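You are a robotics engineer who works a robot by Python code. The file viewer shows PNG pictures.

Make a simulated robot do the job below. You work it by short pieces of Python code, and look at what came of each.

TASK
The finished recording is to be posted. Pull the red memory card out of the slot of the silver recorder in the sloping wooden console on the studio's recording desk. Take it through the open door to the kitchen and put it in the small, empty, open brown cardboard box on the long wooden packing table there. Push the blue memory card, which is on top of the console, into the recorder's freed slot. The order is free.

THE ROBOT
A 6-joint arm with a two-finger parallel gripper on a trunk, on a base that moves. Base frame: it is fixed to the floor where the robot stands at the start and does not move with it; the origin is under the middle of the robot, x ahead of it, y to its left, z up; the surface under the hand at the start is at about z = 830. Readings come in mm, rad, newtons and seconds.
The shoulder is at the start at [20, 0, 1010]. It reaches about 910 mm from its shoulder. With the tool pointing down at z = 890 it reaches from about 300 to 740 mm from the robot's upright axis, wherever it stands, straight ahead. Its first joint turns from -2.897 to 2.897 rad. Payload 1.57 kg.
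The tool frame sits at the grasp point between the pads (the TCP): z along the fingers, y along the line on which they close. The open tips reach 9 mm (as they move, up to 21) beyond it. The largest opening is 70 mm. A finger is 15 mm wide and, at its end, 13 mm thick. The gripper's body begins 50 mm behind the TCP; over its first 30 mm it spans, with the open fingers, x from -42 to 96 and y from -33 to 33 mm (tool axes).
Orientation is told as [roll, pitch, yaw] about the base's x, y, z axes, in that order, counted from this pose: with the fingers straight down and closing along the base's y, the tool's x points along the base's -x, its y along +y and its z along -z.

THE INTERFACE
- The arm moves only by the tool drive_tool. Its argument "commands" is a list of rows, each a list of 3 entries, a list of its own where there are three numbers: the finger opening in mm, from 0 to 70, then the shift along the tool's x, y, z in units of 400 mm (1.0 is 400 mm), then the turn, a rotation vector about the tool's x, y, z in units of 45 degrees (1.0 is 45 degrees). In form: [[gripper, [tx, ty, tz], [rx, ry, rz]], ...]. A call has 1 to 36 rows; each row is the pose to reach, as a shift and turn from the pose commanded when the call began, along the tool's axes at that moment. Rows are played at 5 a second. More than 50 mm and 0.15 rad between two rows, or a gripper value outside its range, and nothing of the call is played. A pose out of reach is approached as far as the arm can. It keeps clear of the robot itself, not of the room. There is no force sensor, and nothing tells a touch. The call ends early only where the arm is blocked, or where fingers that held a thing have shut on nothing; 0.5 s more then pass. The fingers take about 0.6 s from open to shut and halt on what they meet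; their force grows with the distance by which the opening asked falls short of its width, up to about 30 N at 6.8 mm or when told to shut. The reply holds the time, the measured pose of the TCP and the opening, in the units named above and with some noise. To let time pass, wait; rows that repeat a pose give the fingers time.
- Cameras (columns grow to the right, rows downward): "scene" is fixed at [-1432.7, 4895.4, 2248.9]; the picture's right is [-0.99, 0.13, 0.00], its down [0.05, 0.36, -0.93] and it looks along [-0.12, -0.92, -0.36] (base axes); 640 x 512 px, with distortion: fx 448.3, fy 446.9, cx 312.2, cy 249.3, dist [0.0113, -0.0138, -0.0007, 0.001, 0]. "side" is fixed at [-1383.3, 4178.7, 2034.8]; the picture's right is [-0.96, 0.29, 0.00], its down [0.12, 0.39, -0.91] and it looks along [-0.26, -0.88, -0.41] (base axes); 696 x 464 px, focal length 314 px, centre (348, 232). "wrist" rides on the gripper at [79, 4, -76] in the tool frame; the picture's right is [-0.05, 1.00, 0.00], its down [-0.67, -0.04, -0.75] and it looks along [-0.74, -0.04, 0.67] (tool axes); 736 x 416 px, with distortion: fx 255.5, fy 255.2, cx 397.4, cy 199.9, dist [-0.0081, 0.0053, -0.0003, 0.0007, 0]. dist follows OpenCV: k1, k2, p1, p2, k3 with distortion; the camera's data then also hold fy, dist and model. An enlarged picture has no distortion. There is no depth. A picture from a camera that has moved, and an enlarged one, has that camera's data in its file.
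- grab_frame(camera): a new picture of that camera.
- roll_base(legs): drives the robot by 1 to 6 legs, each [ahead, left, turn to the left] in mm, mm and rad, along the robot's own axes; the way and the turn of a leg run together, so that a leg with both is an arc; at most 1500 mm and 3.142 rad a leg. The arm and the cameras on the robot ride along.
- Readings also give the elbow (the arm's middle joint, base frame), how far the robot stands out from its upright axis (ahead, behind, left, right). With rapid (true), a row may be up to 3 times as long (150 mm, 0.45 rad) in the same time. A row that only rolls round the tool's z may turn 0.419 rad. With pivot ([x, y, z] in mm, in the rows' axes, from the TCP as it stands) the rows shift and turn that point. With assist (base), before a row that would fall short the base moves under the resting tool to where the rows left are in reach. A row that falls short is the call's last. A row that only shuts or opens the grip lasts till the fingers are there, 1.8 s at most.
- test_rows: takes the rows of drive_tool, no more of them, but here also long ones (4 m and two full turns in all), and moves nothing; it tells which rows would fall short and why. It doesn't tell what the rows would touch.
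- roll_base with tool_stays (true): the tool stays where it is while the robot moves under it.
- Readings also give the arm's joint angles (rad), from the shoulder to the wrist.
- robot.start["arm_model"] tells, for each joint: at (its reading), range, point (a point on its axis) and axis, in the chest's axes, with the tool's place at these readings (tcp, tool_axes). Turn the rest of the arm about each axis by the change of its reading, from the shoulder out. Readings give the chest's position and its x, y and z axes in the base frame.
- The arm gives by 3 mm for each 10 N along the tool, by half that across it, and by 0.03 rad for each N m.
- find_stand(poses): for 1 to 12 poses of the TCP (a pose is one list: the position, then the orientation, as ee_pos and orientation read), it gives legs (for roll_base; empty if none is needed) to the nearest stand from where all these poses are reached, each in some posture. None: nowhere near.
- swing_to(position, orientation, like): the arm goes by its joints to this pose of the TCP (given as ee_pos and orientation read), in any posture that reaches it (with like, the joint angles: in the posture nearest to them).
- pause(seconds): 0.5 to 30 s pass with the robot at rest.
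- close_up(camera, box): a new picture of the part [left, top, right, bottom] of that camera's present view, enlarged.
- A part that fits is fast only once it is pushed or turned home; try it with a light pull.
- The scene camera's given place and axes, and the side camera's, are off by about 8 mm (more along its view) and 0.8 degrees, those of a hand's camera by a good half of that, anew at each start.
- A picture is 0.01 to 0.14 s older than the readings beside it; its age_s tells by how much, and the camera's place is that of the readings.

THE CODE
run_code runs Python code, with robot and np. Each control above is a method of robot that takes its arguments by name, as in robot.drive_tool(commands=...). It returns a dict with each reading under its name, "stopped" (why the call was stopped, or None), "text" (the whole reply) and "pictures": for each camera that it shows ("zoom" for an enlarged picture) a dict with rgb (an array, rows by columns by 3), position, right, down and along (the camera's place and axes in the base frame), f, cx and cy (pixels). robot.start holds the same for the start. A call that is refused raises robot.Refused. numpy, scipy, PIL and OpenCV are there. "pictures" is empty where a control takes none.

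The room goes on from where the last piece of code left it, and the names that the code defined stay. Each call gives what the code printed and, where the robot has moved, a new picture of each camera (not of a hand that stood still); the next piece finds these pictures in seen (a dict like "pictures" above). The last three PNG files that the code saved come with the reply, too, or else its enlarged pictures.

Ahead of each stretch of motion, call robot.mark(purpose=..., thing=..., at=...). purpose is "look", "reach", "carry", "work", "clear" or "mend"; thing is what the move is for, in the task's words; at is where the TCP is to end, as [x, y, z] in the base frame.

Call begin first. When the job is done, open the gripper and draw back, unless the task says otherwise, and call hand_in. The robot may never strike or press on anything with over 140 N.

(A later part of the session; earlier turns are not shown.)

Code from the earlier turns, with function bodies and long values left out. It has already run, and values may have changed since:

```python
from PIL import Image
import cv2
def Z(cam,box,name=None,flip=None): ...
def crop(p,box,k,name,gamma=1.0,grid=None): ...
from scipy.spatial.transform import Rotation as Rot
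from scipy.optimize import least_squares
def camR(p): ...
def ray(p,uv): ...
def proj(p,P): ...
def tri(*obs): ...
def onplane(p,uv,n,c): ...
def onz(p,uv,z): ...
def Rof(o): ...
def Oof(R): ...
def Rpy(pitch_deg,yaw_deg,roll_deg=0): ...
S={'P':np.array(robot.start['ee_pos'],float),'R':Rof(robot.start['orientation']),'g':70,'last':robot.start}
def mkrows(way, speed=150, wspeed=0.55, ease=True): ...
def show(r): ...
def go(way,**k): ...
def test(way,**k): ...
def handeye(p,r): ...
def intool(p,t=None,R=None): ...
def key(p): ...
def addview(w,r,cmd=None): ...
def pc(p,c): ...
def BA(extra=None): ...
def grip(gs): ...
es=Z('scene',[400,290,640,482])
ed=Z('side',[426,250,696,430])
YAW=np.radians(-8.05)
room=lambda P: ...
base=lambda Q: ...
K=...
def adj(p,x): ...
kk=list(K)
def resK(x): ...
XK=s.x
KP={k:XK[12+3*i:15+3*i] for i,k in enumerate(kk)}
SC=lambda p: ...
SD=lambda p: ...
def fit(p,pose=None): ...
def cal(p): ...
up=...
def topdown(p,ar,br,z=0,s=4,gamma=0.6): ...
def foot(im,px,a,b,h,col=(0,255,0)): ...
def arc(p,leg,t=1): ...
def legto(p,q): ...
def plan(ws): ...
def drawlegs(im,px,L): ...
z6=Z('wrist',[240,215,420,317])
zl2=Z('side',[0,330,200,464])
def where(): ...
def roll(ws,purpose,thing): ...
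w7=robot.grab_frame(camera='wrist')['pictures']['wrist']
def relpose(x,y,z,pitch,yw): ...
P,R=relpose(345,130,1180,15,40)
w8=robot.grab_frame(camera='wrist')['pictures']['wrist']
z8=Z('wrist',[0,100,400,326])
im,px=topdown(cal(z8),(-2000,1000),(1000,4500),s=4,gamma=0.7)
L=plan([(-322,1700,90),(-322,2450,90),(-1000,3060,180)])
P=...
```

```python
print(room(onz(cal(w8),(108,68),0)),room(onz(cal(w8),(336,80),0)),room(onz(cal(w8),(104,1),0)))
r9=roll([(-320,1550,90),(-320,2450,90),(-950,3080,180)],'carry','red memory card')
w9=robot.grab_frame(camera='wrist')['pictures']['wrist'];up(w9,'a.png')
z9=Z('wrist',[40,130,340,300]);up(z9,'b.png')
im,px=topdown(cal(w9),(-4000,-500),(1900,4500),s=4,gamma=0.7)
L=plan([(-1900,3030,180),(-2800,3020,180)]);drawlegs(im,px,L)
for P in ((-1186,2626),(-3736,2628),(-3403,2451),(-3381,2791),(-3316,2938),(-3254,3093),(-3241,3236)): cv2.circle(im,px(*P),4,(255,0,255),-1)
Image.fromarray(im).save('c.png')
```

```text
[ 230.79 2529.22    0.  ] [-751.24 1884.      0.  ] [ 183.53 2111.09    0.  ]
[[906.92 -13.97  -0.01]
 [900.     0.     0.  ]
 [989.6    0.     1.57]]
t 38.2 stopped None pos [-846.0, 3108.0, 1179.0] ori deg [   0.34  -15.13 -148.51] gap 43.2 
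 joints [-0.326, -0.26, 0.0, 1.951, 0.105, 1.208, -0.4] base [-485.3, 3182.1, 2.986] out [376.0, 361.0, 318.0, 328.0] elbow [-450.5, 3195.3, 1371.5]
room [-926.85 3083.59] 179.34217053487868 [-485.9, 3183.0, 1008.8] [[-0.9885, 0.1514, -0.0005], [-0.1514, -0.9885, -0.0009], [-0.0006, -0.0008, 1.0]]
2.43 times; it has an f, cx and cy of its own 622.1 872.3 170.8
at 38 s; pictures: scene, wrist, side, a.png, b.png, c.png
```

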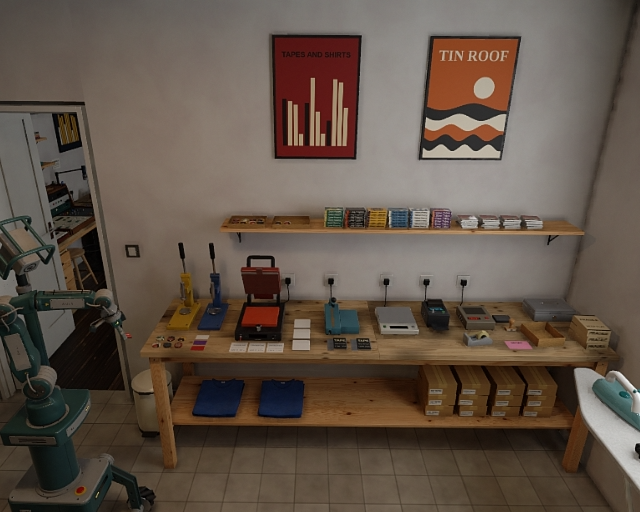

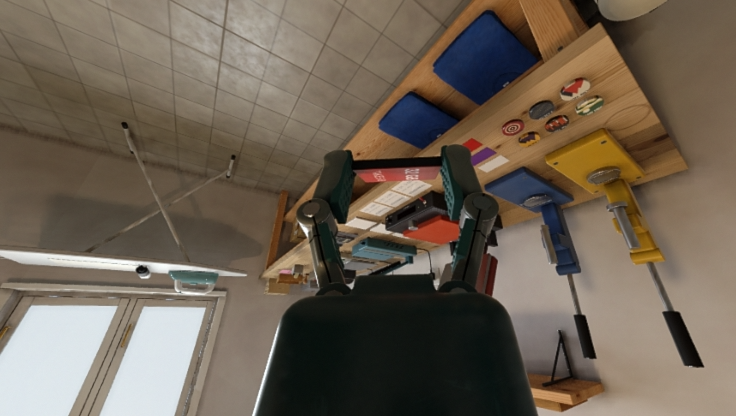

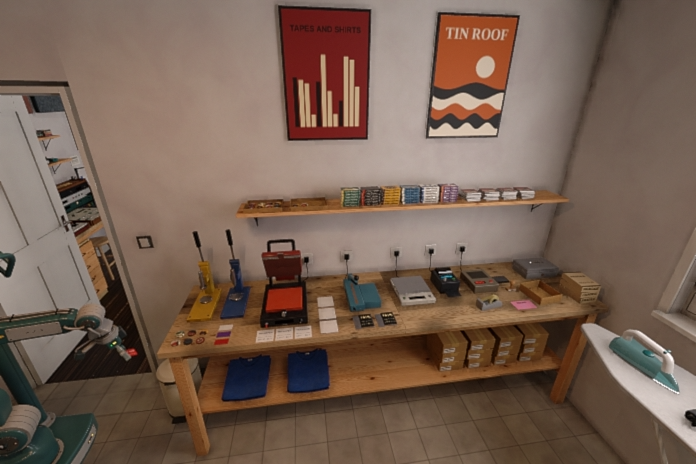

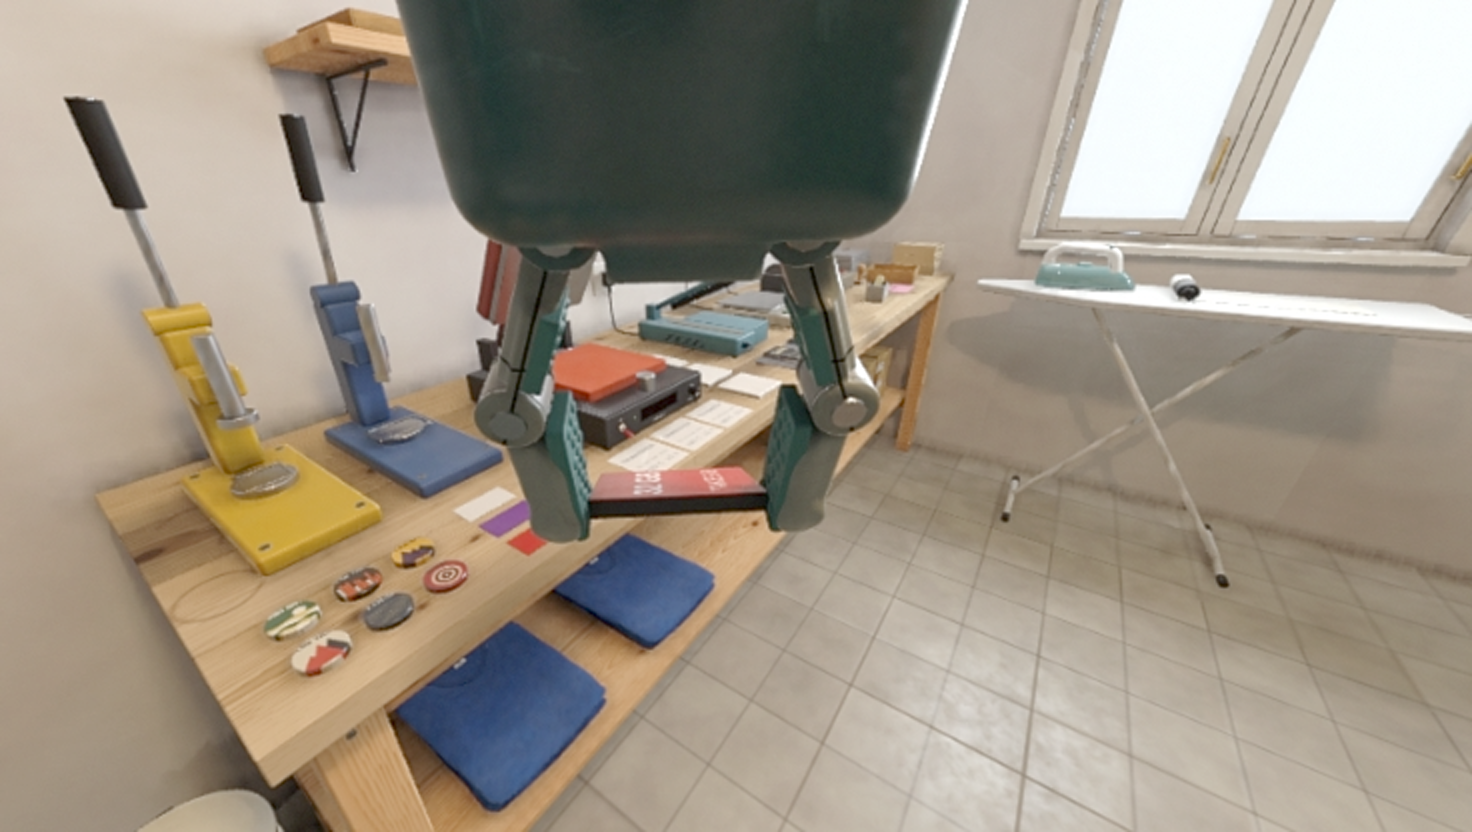

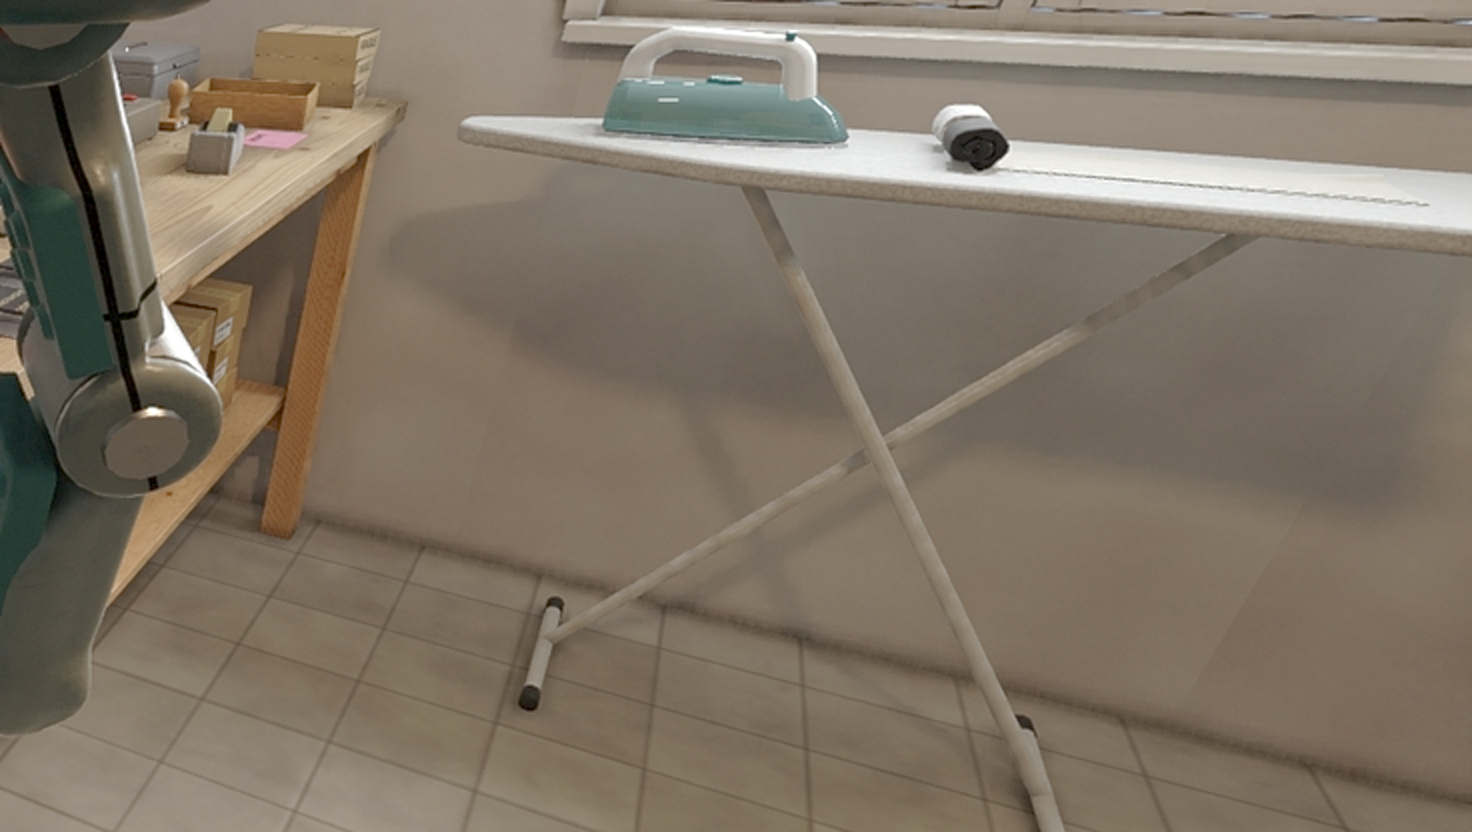

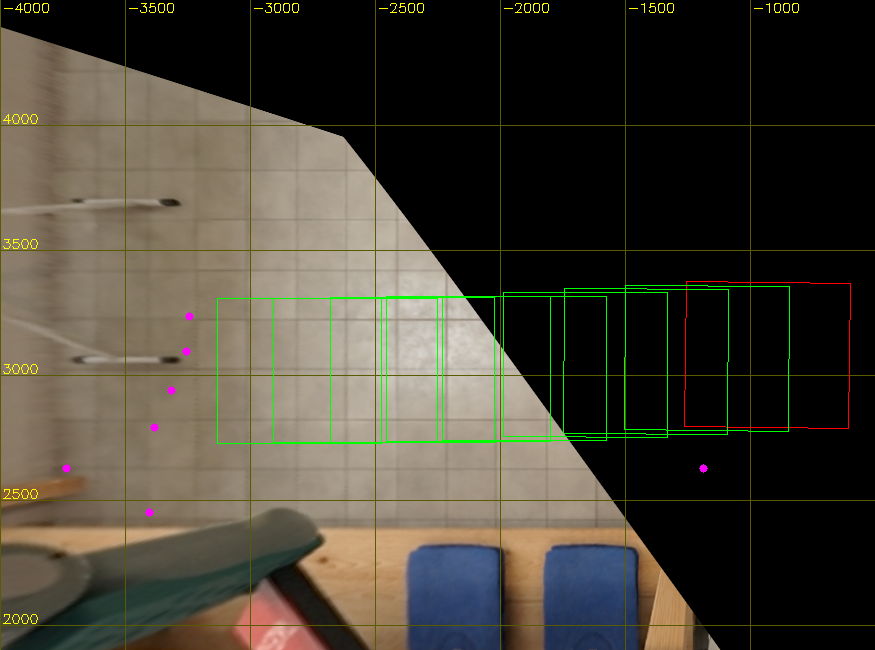

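```python
r10=roll([(-1900,3045,180),(-2845,3005,180)],'carry','red memory card')
w10=robot.grab_frame(camera='wrist')['pictures']['wrist'];up(w10,'a.png')
u=proj(cal(w10),base([-3403,2451,890]));print(u)
z10=Z('wrist',[int(u[0]-120),int(u[1]-68),int(u[0]+120),int(u[1]+68)]);
for k in ('box1','box2','box3','box4'): print(k,proj(cal(z10),KP[k]))
crop(z10,[0,0,736,416],2,'b.png',0.7,50)
```

```text
[[972.92  44.18   0.01]
 [945.    40.     0.  ]]
t 47.9 stopped None pos [-2767.0, 3305.0, 1178.9] ori deg [   0.17  -15.13 -147.65] gap 43.2 
 joints [-0.326, -0.26, 0.0, 1.951, 0.105, 1.208, -0.4] base [-2408.0, 3386.4, 3.011] out [376.0, 368.0, 322.0, 324.0] elbow [-2372.1, 3404.4, 1369.1]
room [-2857.11  3017.43] 180.32018692819582 [-2406.4, 3387.8, 1008.0] [[-0.9909, 0.1345, -0.0005], [-0.1345, -0.9909, -0.0009], [-0.0006, -0.0008, 1.0]]
[486.24 165.54]
3.05 times; it has an f, cx and cy of its own 779.7 97.1 314.5
box1 [532.19 208.58]
box2 [372.76 292.84]
box3 [223.81 246.19]
box4 [370.38 141.33]
at 48 s; pictures: scene, wrist, side, a.png, b.png
```

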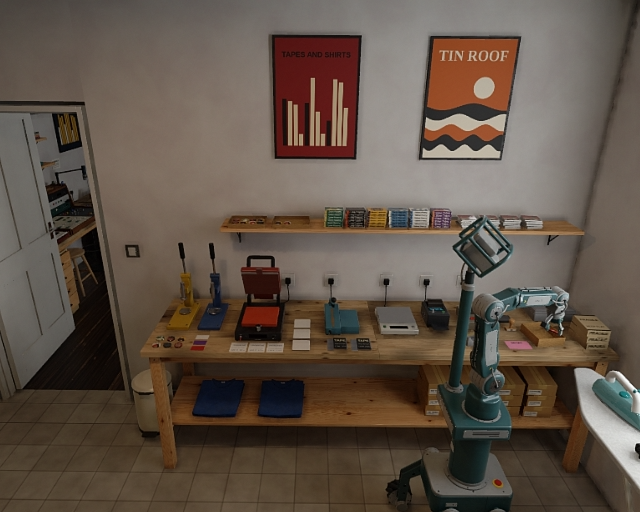

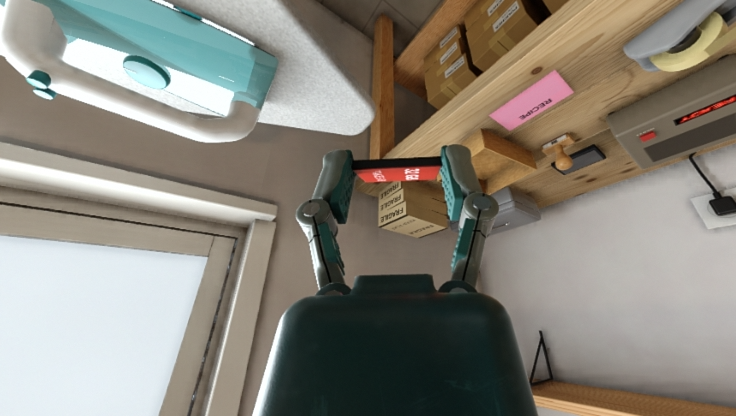

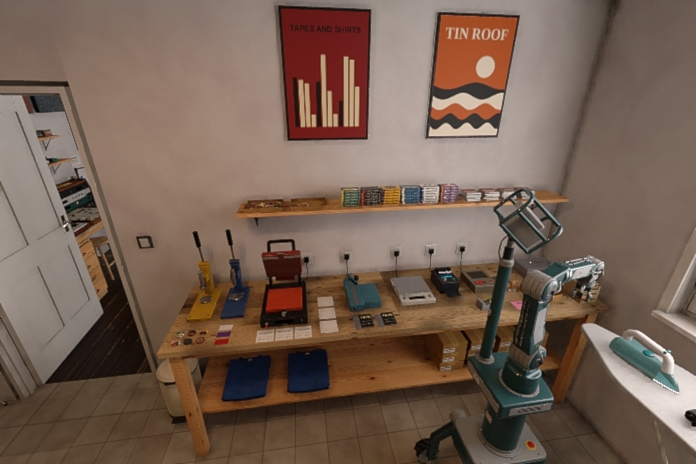

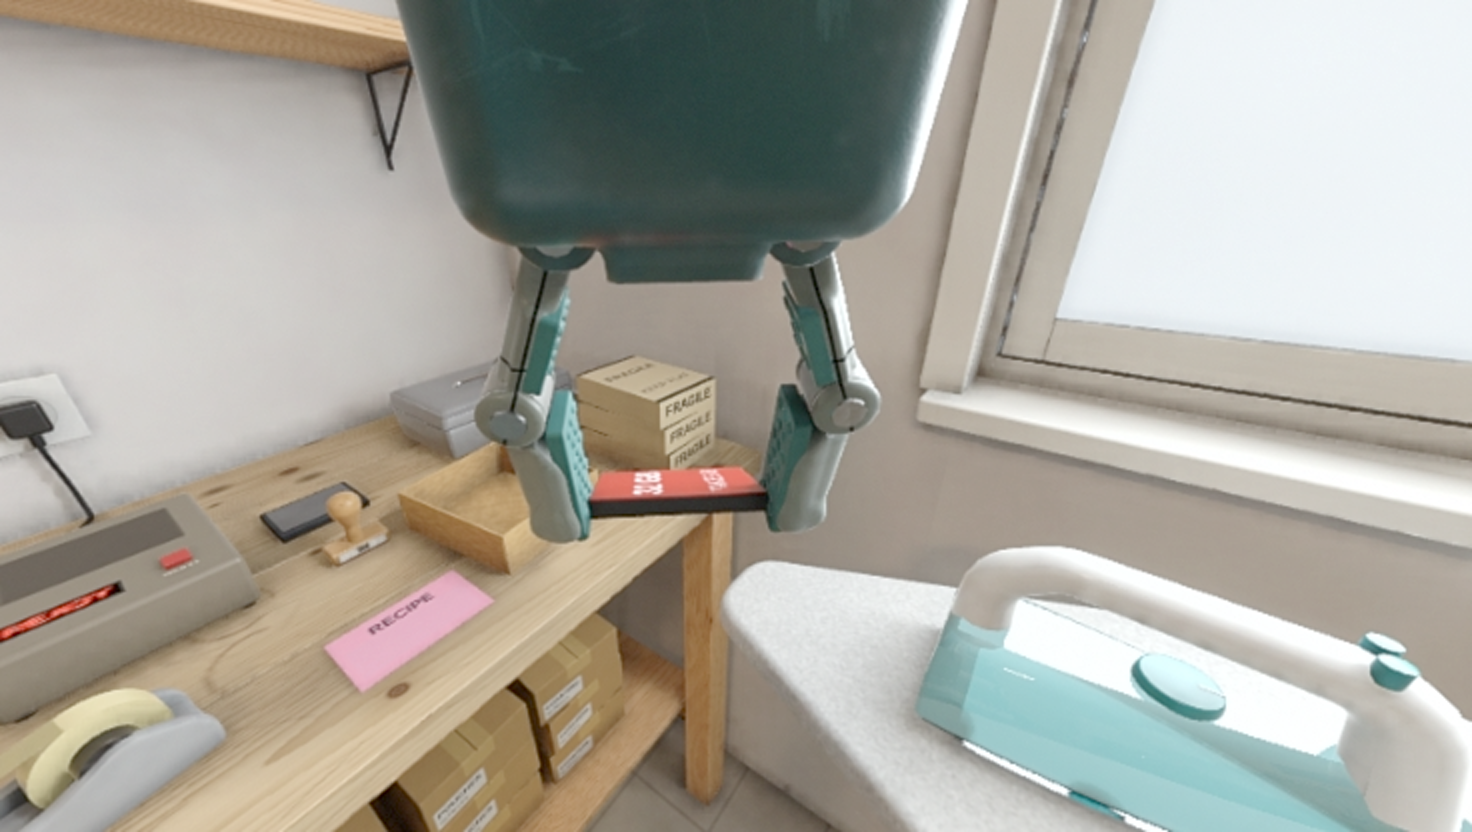

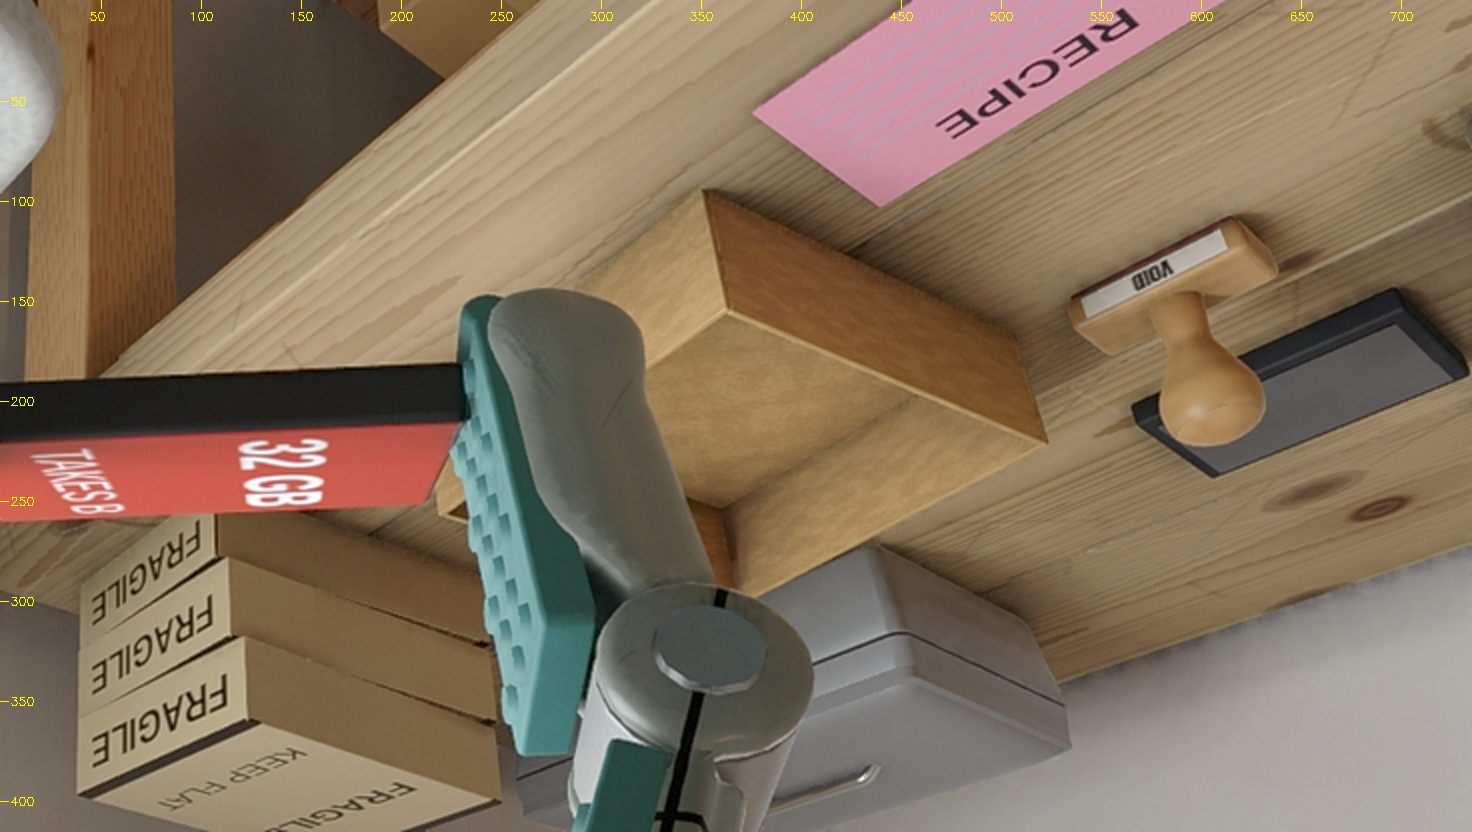

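```python
WO={'box1':(523,221),'box4':(364,155),'box3':(218.5,257),'pink':(376,56),'frag':(123,360)}
def resK2(x):
    r=[resK(x)]
    for k,uv in WO.items():
        i=kk.index(k);r.append((proj(cal(z10),x[12+3*i:15+3*i])-uv)/2)
    for k,uv in {'tableFL':(607,34),'tableBL':(688,168),'badge':(513,127.5)}.items():
        i=kk.index(k);r.append((proj(cal(w9),x[12+3*i:15+3*i])-uv)/1.5)
    return np.concatenate(r)
s=least_squares(resK2,XK,loss='soft_l1',f_scale=2); XK=s.x;print(s.cost,XK[:12],s.fun[-16:])
KP={k:XK[12+3*i:15+3*i] for i,k in enumerate(kk)}
for k in kk: print(k,room(KP[k]).round())
bc=np.mean([room(KP['box%d'%i]) for i in (1,2,3,4)],0);print(bc)
p=where();d=bc[:2]-p[:2];print(np.linalg.norm(d),np.degrees(np.arctan2(d[1],d[0])))
yb=np.degrees(np.arctan2(d[1],d[0])+YAW);dh=np.append(d/np.linalg.norm(d),0)
for pit in (10,14,18):
    Pb=base(np.array([bc[0],bc[1],893])-28*dh)
    test([(Pb+[0,0,110],Rpy(pit,yb),S['g']),(Pb,Rpy(pit,yb),S['g'])],speed=200)
zc=Z('wrist',[335,130,457,199]);crop(zc,[0,0,736,416],2,'a.png',0.6,50)
```

```text
16.440199563623057 [-4.7  15.03 -1.95  0.02  0.84 -0.14  4.06 -3.12  1.72 -0.58  0.47  0.29] [ 0.24 -0.41 -0.48 -0.28 -0.05 -0.27 -0.39 -0.1   0.63  0.42  0.07  0.94  1.    0.14  0.23  0.44]
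leaf_free [ 120. 1010.    8.]
leaf_hinge [  88. 1886.    8.]
jambL_k [ 139. 1994.   -0.]
stool [361. 343.  -0.]
knot [-270. 1464.   -0.]
switch [-953. 2002. 1191.]
tableFL [-1192.  2633.   863.]
tableBL [-1189.  2020.   864.]
badge [-1379.  2570.   868.]
tableFR [-3746.  2626.   864.]
legR [-3666.  2595.     0.]
legL [-1212.  2594.    -0.]
box1 [-3323.  2371.   912.]
box2 [-3479.  2351.   912.]
box3 [-3501.  2524.   912.]
box4 [-3347.  2542.   912.]
lock [-3570.  2270.   894.]
pink [-3313.  2565.   864.]
frag [-3590.  2554.   982.]
board_tip [-3451.  2766.   892.]
irondial [-3469.  3057.   962.]
ironbtn [-3461.  3113.  1025.]
p1 [-1878.  1999.  2453.]
p2 [-3210.  1993.  2453.]
p3 [-3211.  1999.  1793.]
p4 [-1875.  1993.  1792.]
doortop [-786. 1964. 2084.]
shelfL [-1567.  2182.  1408.]
shelfR [-3669.  2199.  1417.]
[-3412.46  2447.28   911.85]
795.9164355001845 -134.24664198488657
19 would fall short: row 14, 15, 16, 17 (row 14: the arm is stretched; short by 8.0 mm and 0.0 rad; another posture of the arm reaches the last pose; with assist the robot looks for a place from which the rows are in reach)
19 every row is in reach
19 every row is in reach
6.02 times; it has an f, cx and cy of its own 1537.1 376.5 421.1
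at 48 s; pictures: scene, wrist, side, a.png
```

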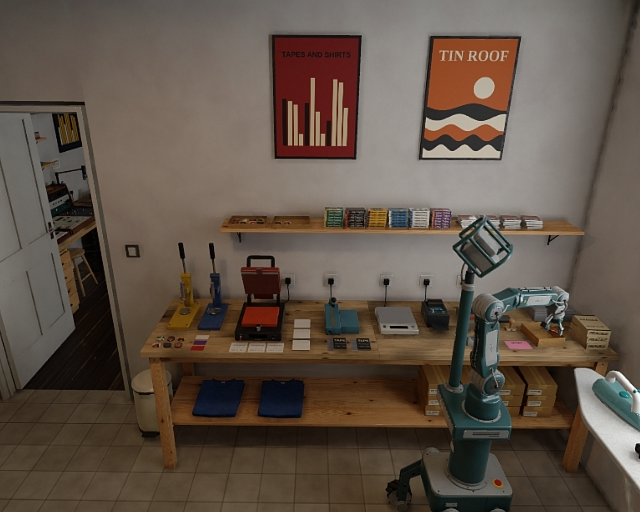

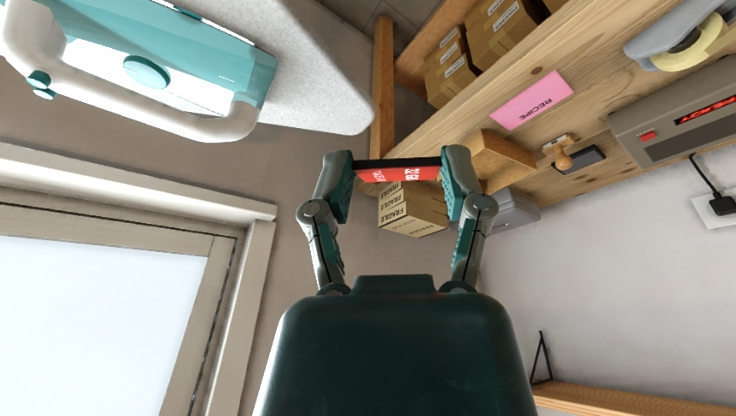

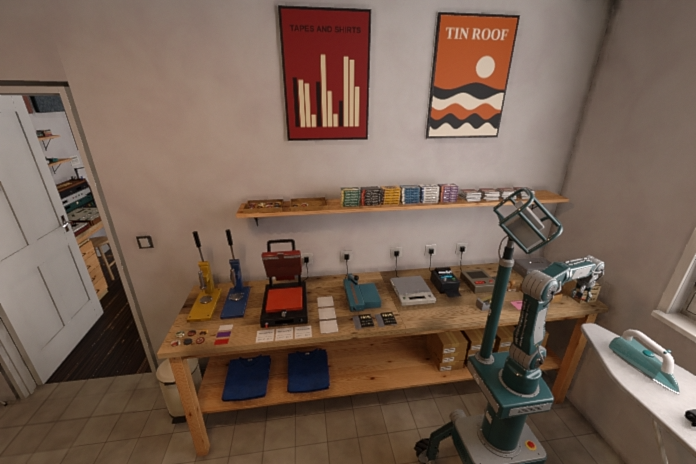

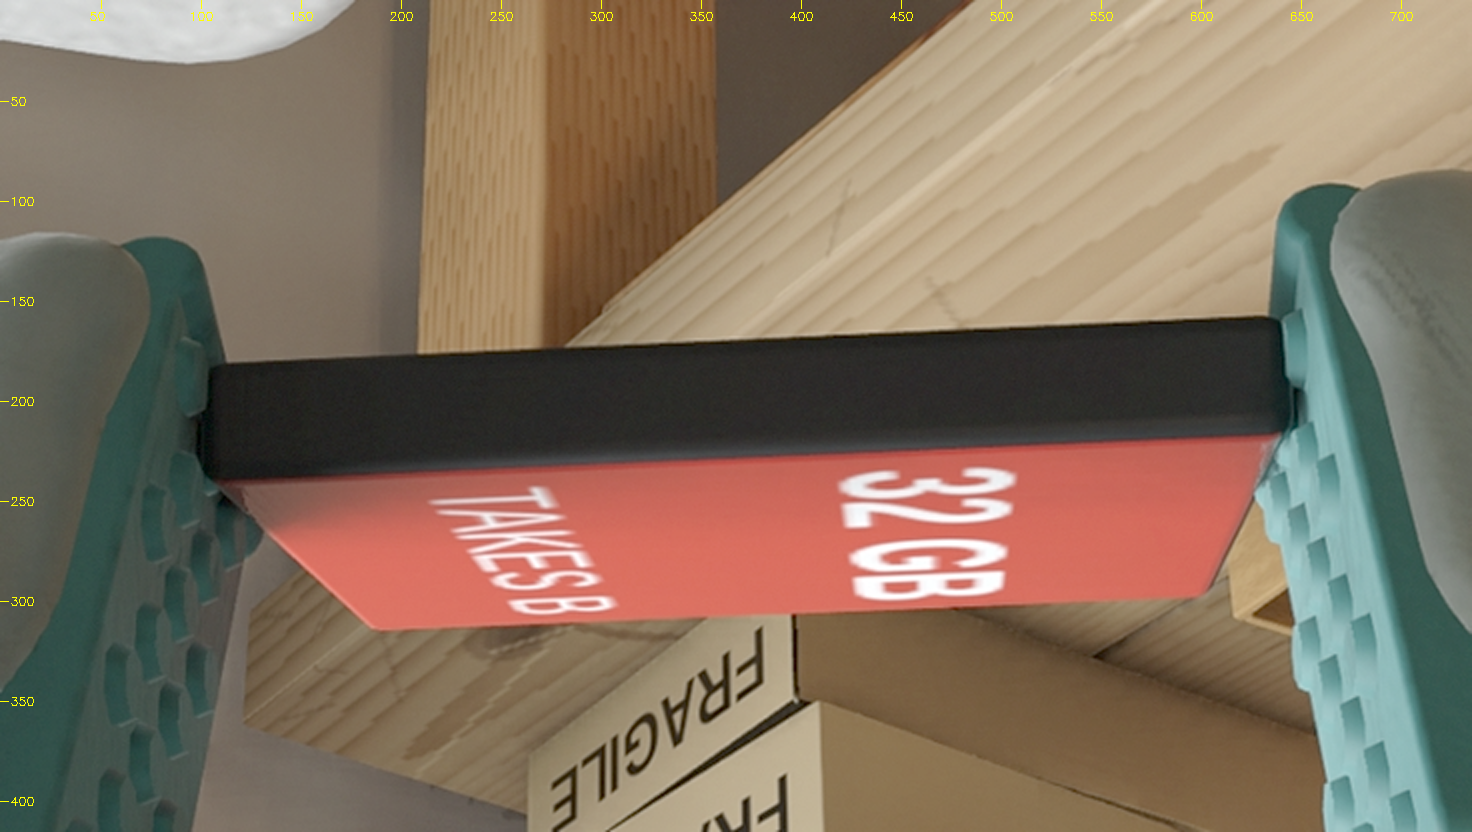

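```python
Rb=Rpy(16,yb);Pb=base(np.array([bc[0],bc[1],896])-22*dh)
robot.mark(purpose='carry',thing='red memory card',at=Pb.tolist())
r11=go([(Pb+[0,0,140]-50*base(dh),Rb,S['g']),(Pb+[0,0,55],Rb,S['g'])],speed=170)
w11=robot.grab_frame(camera='wrist')['pictures']['wrist']
crop(w11,[0,0,736,416],2,'a.png',0.7,50)
for k in ('box1','box2','box3','box4'): print(k,proj(cal(w11),KP[k]),proj(cal(w11),KP[k]-[0,0,45]))
```

```text
t 53.1 stopped None pos [-3018.6, 2914.7, 952.0] ori deg [   0.    -15.76 -142.27] gap 43.2 
 joints [-0.813, 1.143, 0.0, 0.494, -0.003, 1.225, 0.023] base [-2408.0, 3386.3, 3.011] out [576.0, 368.0, 586.0, 324.0] elbow [-2695.2, 3173.1, 1124.3]
 cmd [-3018.71  2914.49   951.  ] [   0.   -16.  -142.3]
box1 [606.18 126.48] [579.67  70.84]
box2 [421.99 215.79] [419.49 177.  ]
box3 [215.39 160.83] [233.47 108.49]
box4 [ 262.62 -210.26] [ 295.98 -251.12]
at 53 s; pictures: scene, wrist, side, a.png
```

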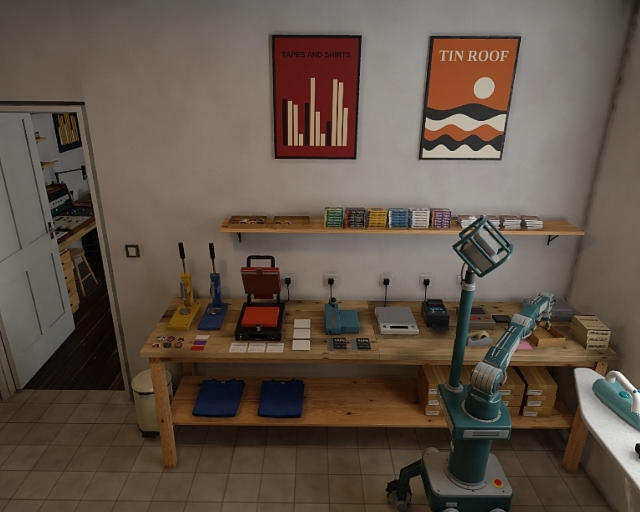

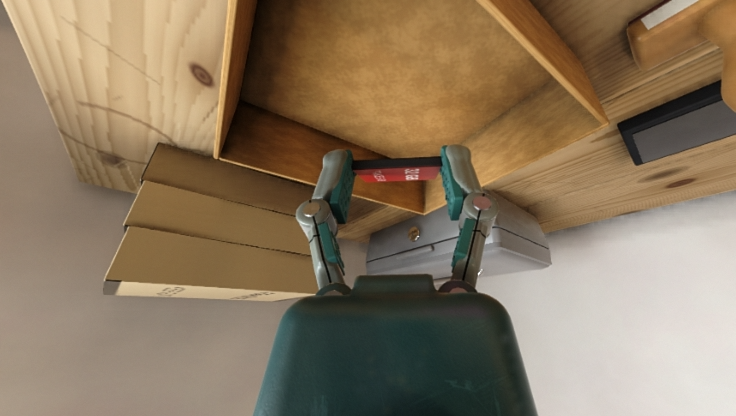

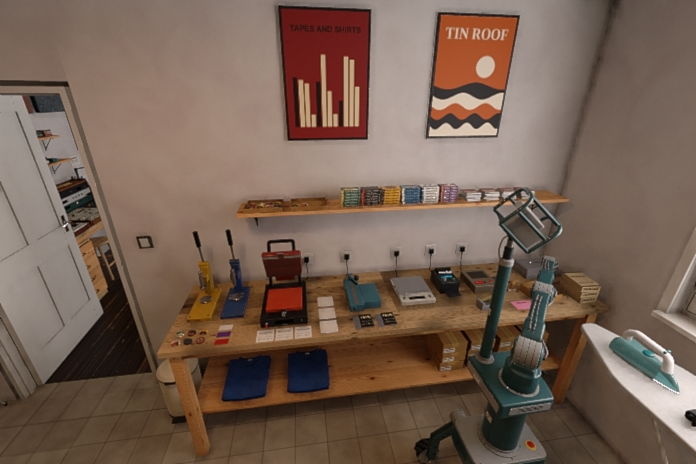

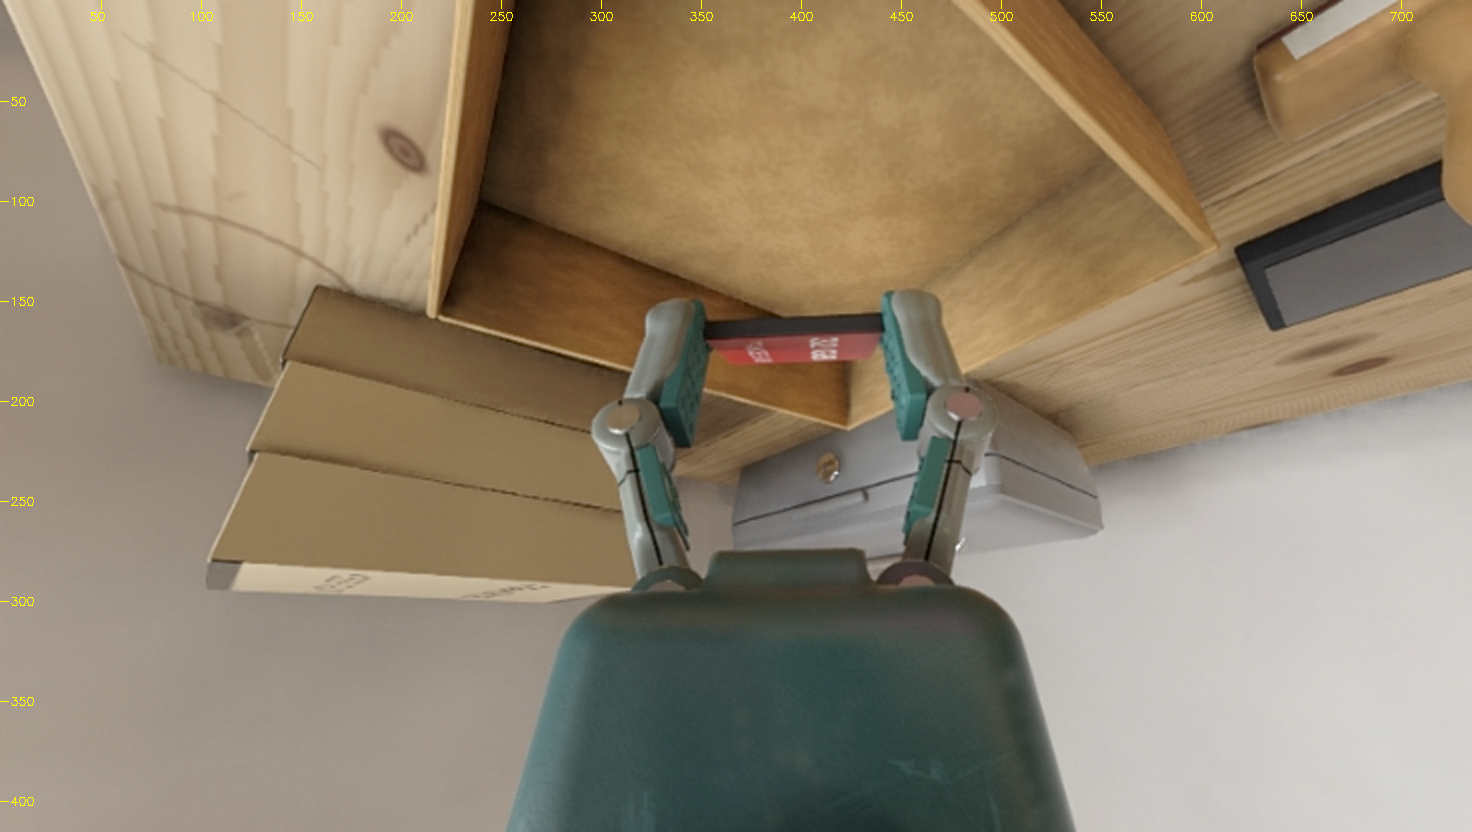

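```python
B={}
for k,uv in {'box1':(609,122.5),'box2':(424,215),'box3':(213.5,159)}.items():
    o=[(cal(w11),uv),(SC(K[k][0][0]),K[k][0][1]),(SD(K[k][1][0]),K[k][1][1])]+([(cal(z10),WO[k])] if k in WO else [])
    B[k],e=tri(*o);print(k,room(B[k]),e)
    if k in WO: print('  ',room(tri(o[0],o[-1])[0]))
zr=np.mean([B['box1'][2],B['box3'][2]])
top=onz(cal(w11),(219,157),zr)
for z in (858,860,862,864,866,868): print(z,proj(cal(w11),[top[0],top[1],z]))
print('knot',room(tri((cal(w11),(201,73.5)),(SC(es),(437,153.5)),(SD(ed),(350,137.5)))[0]), room(tri((cal(w11),(681,183)),(cal(z10),(690,254)))[0]))
```

```text
box1 [-3321.96  2373.21   912.15] [1.0, 1.2, 1.8, 1.6]
   [-3321.35  2378.75   915.5 ]
box2 [-3480.13  2348.43   910.17] [1.3, 0.4, 1.3]
box3 [-3499.75  2524.92   912.34] [0.8, 0.1, 0.1, 0.7]
   [-3499.53  2524.95   912.45]
858 [240.4   94.27]
860 [239.7   96.29]
862 [239.01  98.34]
864 [238.3 100.4]
866 [237.59 102.49]
868 [236.87 104.6 ]
knot [-3493.92  2546.54   860.26] [-3286.25  2093.75   862.85]
at 53 s; pictures: none, as the robot has not moved
```

```python
Rb=Rpy(14,yb);Pb[2]=892.5
robot.mark(purpose='carry',thing='red memory card',at=Pb.tolist())
r12=go([(Pb,Rb,S['g'])],speed=60)
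zc=Z('wrist',[280,100,520,236]);up(zc,'a.png',0.8)
zz=Z('scene',[490,285,596,370]);crop(zz,[0,0,640,512],2,'b.png',0.7)
```

```text
t 54.9 stopped None pos [-3018.6, 2914.7, 893.3] ori deg [   0.    -13.98 -142.32] gap 43.2 
 joints [-0.813, 1.208, 0.0, 0.527, -0.003, 1.159, 0.021] base [-2408.0, 3386.3, 3.011] out [579.0, 368.0, 588.0, 324.0] elbow [-2701.4, 3171.8, 1101.5]
 cmd [-3018.71  2914.49   892.5 ] [   0.   -14.  -142.3]
3.05 times; it has an f, cx and cy of its own 778.7 360.5 305.4
6.01 times; it has an f, cx and cy of its own 2696.2 -1063.4 -215.2
at 55 s; pictures: scene, wrist, side, a.png, b.png
```

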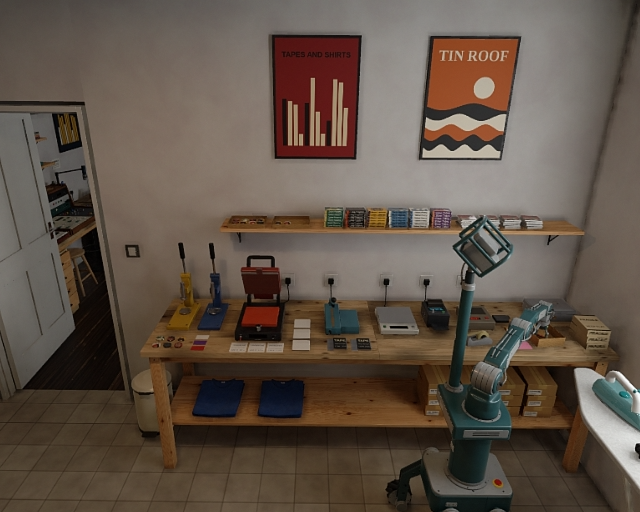

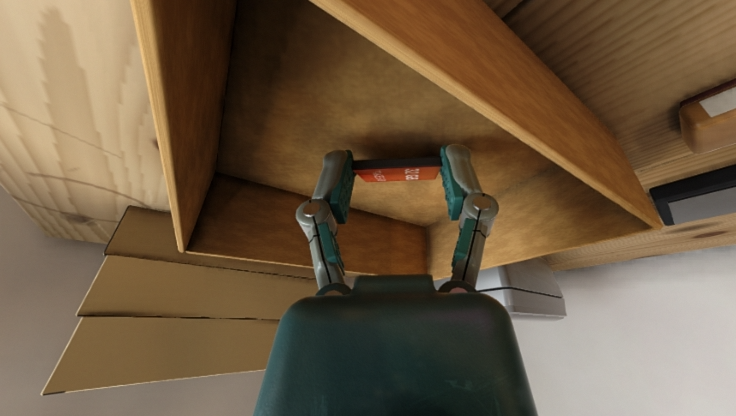

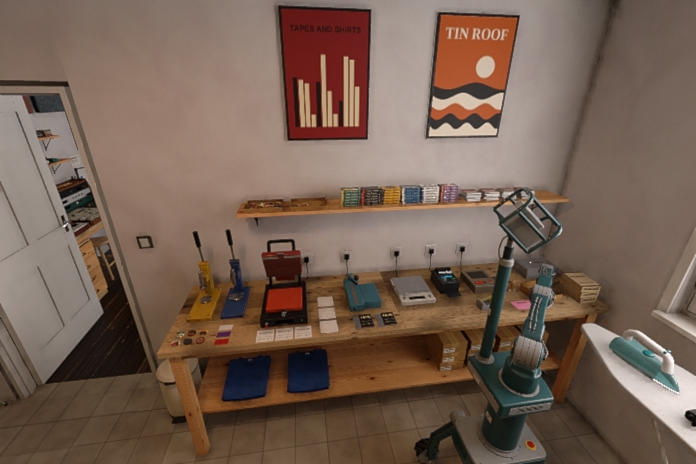

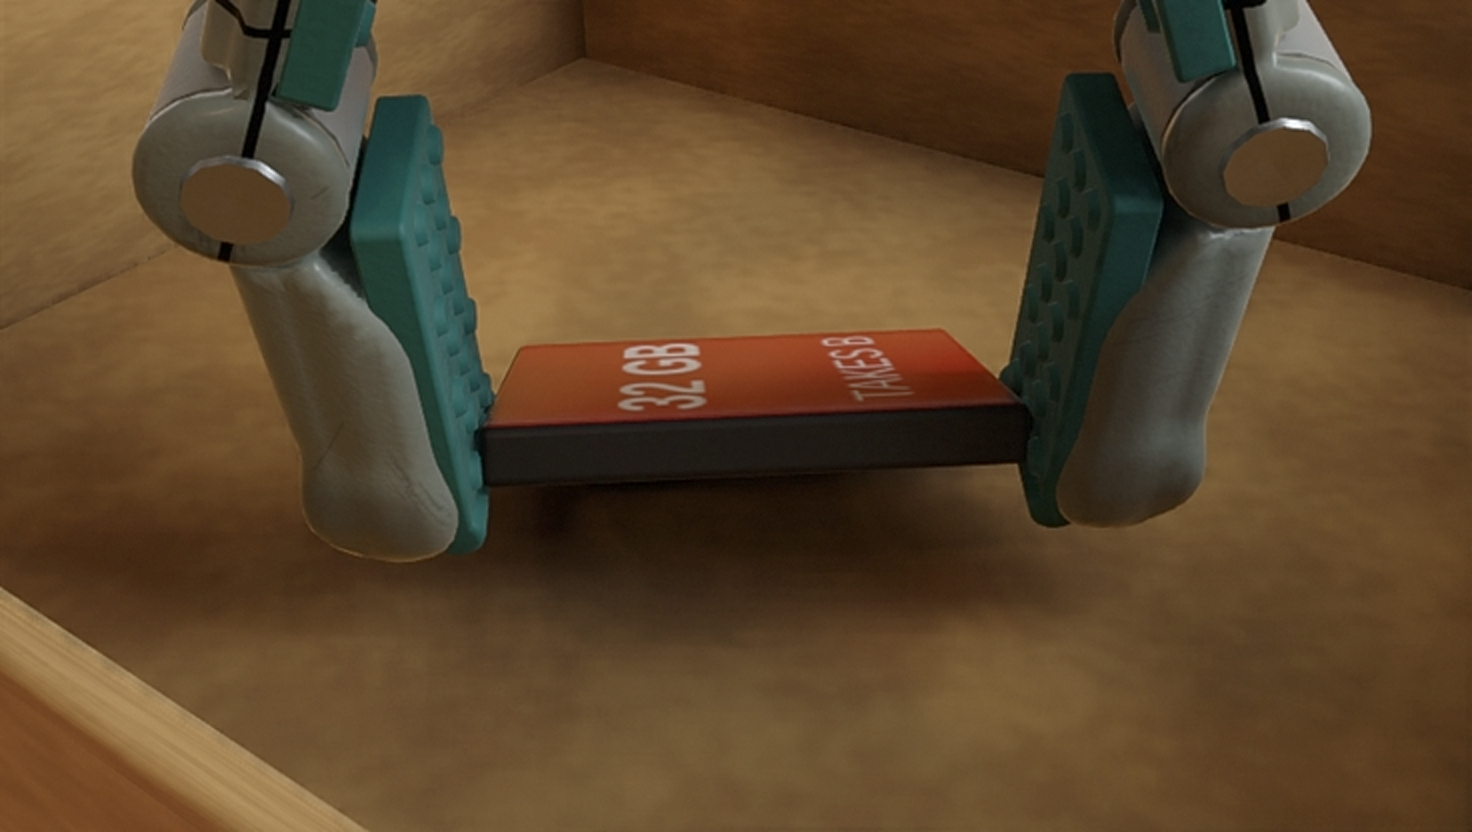

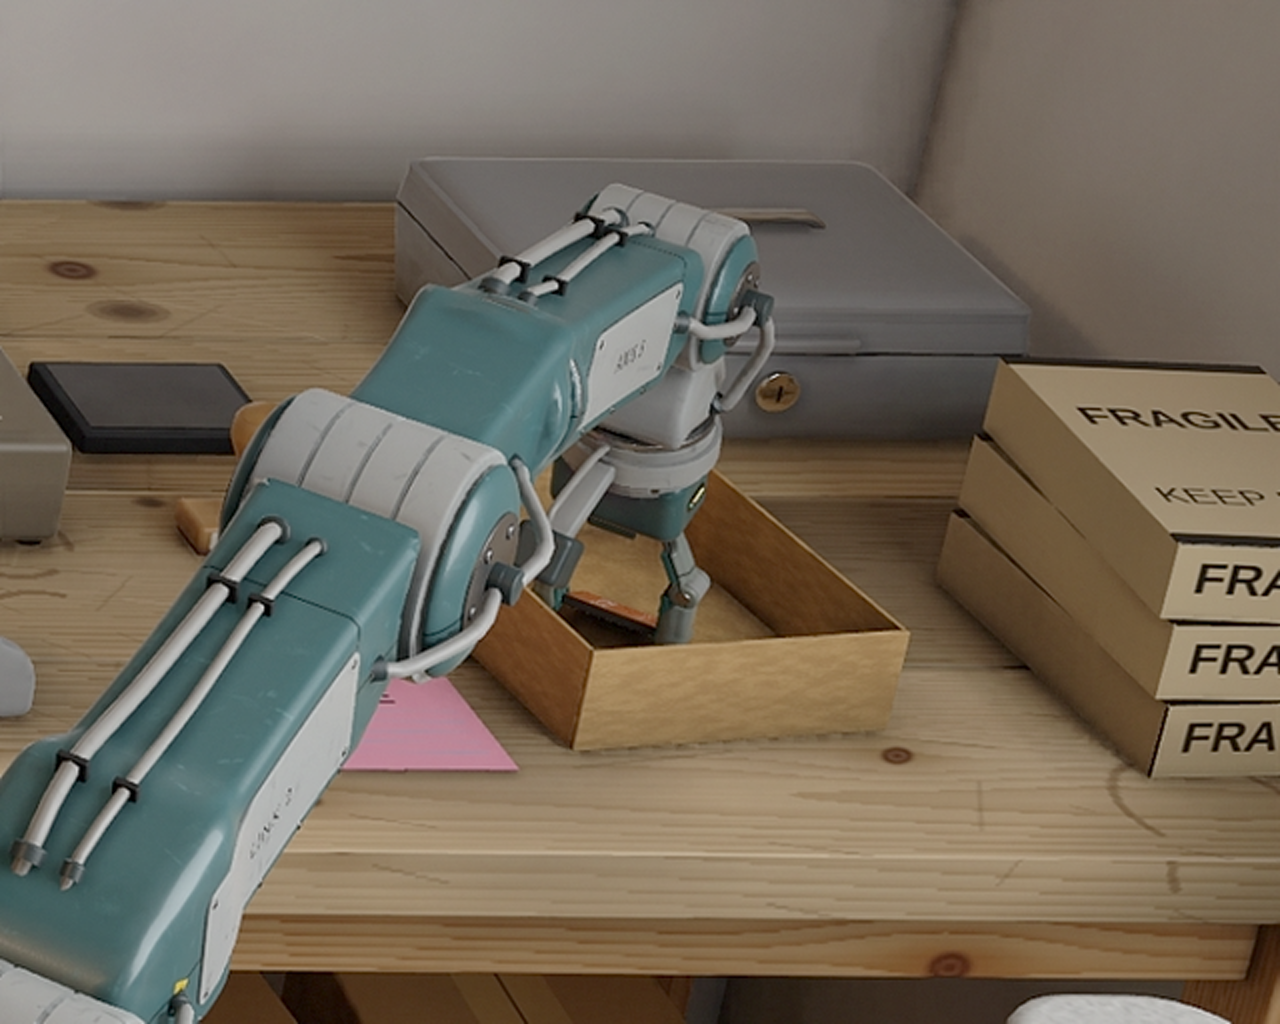

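```python
P,R=relpose(365,0,1240,20,0)
robot.mark(purpose='clear',thing='red memory card',at=P.tolist())
grip([54])
r13=go([(Pb+[0,0,75]-12*base(dh),Rb,60),(Pb+[0,0,170]-110*base(dh),Rpy(15,yb-4),62),(P,R,62)],speed=190)
zz=Z('scene',[490,285,596,370]);crop(zz,[0,0,640,512],2,'a.png',0.7)
zz=Z('side',[490,255,606,332]);crop(zz,[0,0,696,464],2,'b.png',0.8)
```

```text
t 55.5 stopped None pos [-3018.1, 2914.2, 893.2] ori deg [   0.    -13.87 -142.32] gap 53.9 
 joints [-0.813, 1.211, 0.0, 0.522, -0.003, 1.162, 0.023] base [-2408.0, 3386.3, 3.011] out [578.0, 368.0, 589.0, 324.0] elbow [-2701.2, 3171.4, 1103.3]
t 61.1 stopped None pos [-2771.3, 3436.9, 1241.0] ori deg [  0.34 -19.77 172.35] gap 61.4 
 joints [0.0, -0.311, 0.0, 1.834, 0.005, 1.269, -0.002] base [-2408.0, 3386.3, 3.011] out [386.0, 368.0, 322.0, 324.0] elbow [-2353.9, 3383.2, 1366.5]
 cmd [-2769.68  3436.19  1240.  ] [  0.   -20.   172.27]
6.01 times; it has an f, cx and cy of its own 2696.2 -1063.4 -215.2
6.00 times; it has an f, cx and cy of its own 1885.8 -852.0 -137.0
at 61 s; pictures: scene, wrist, side, a.png, b.png
```

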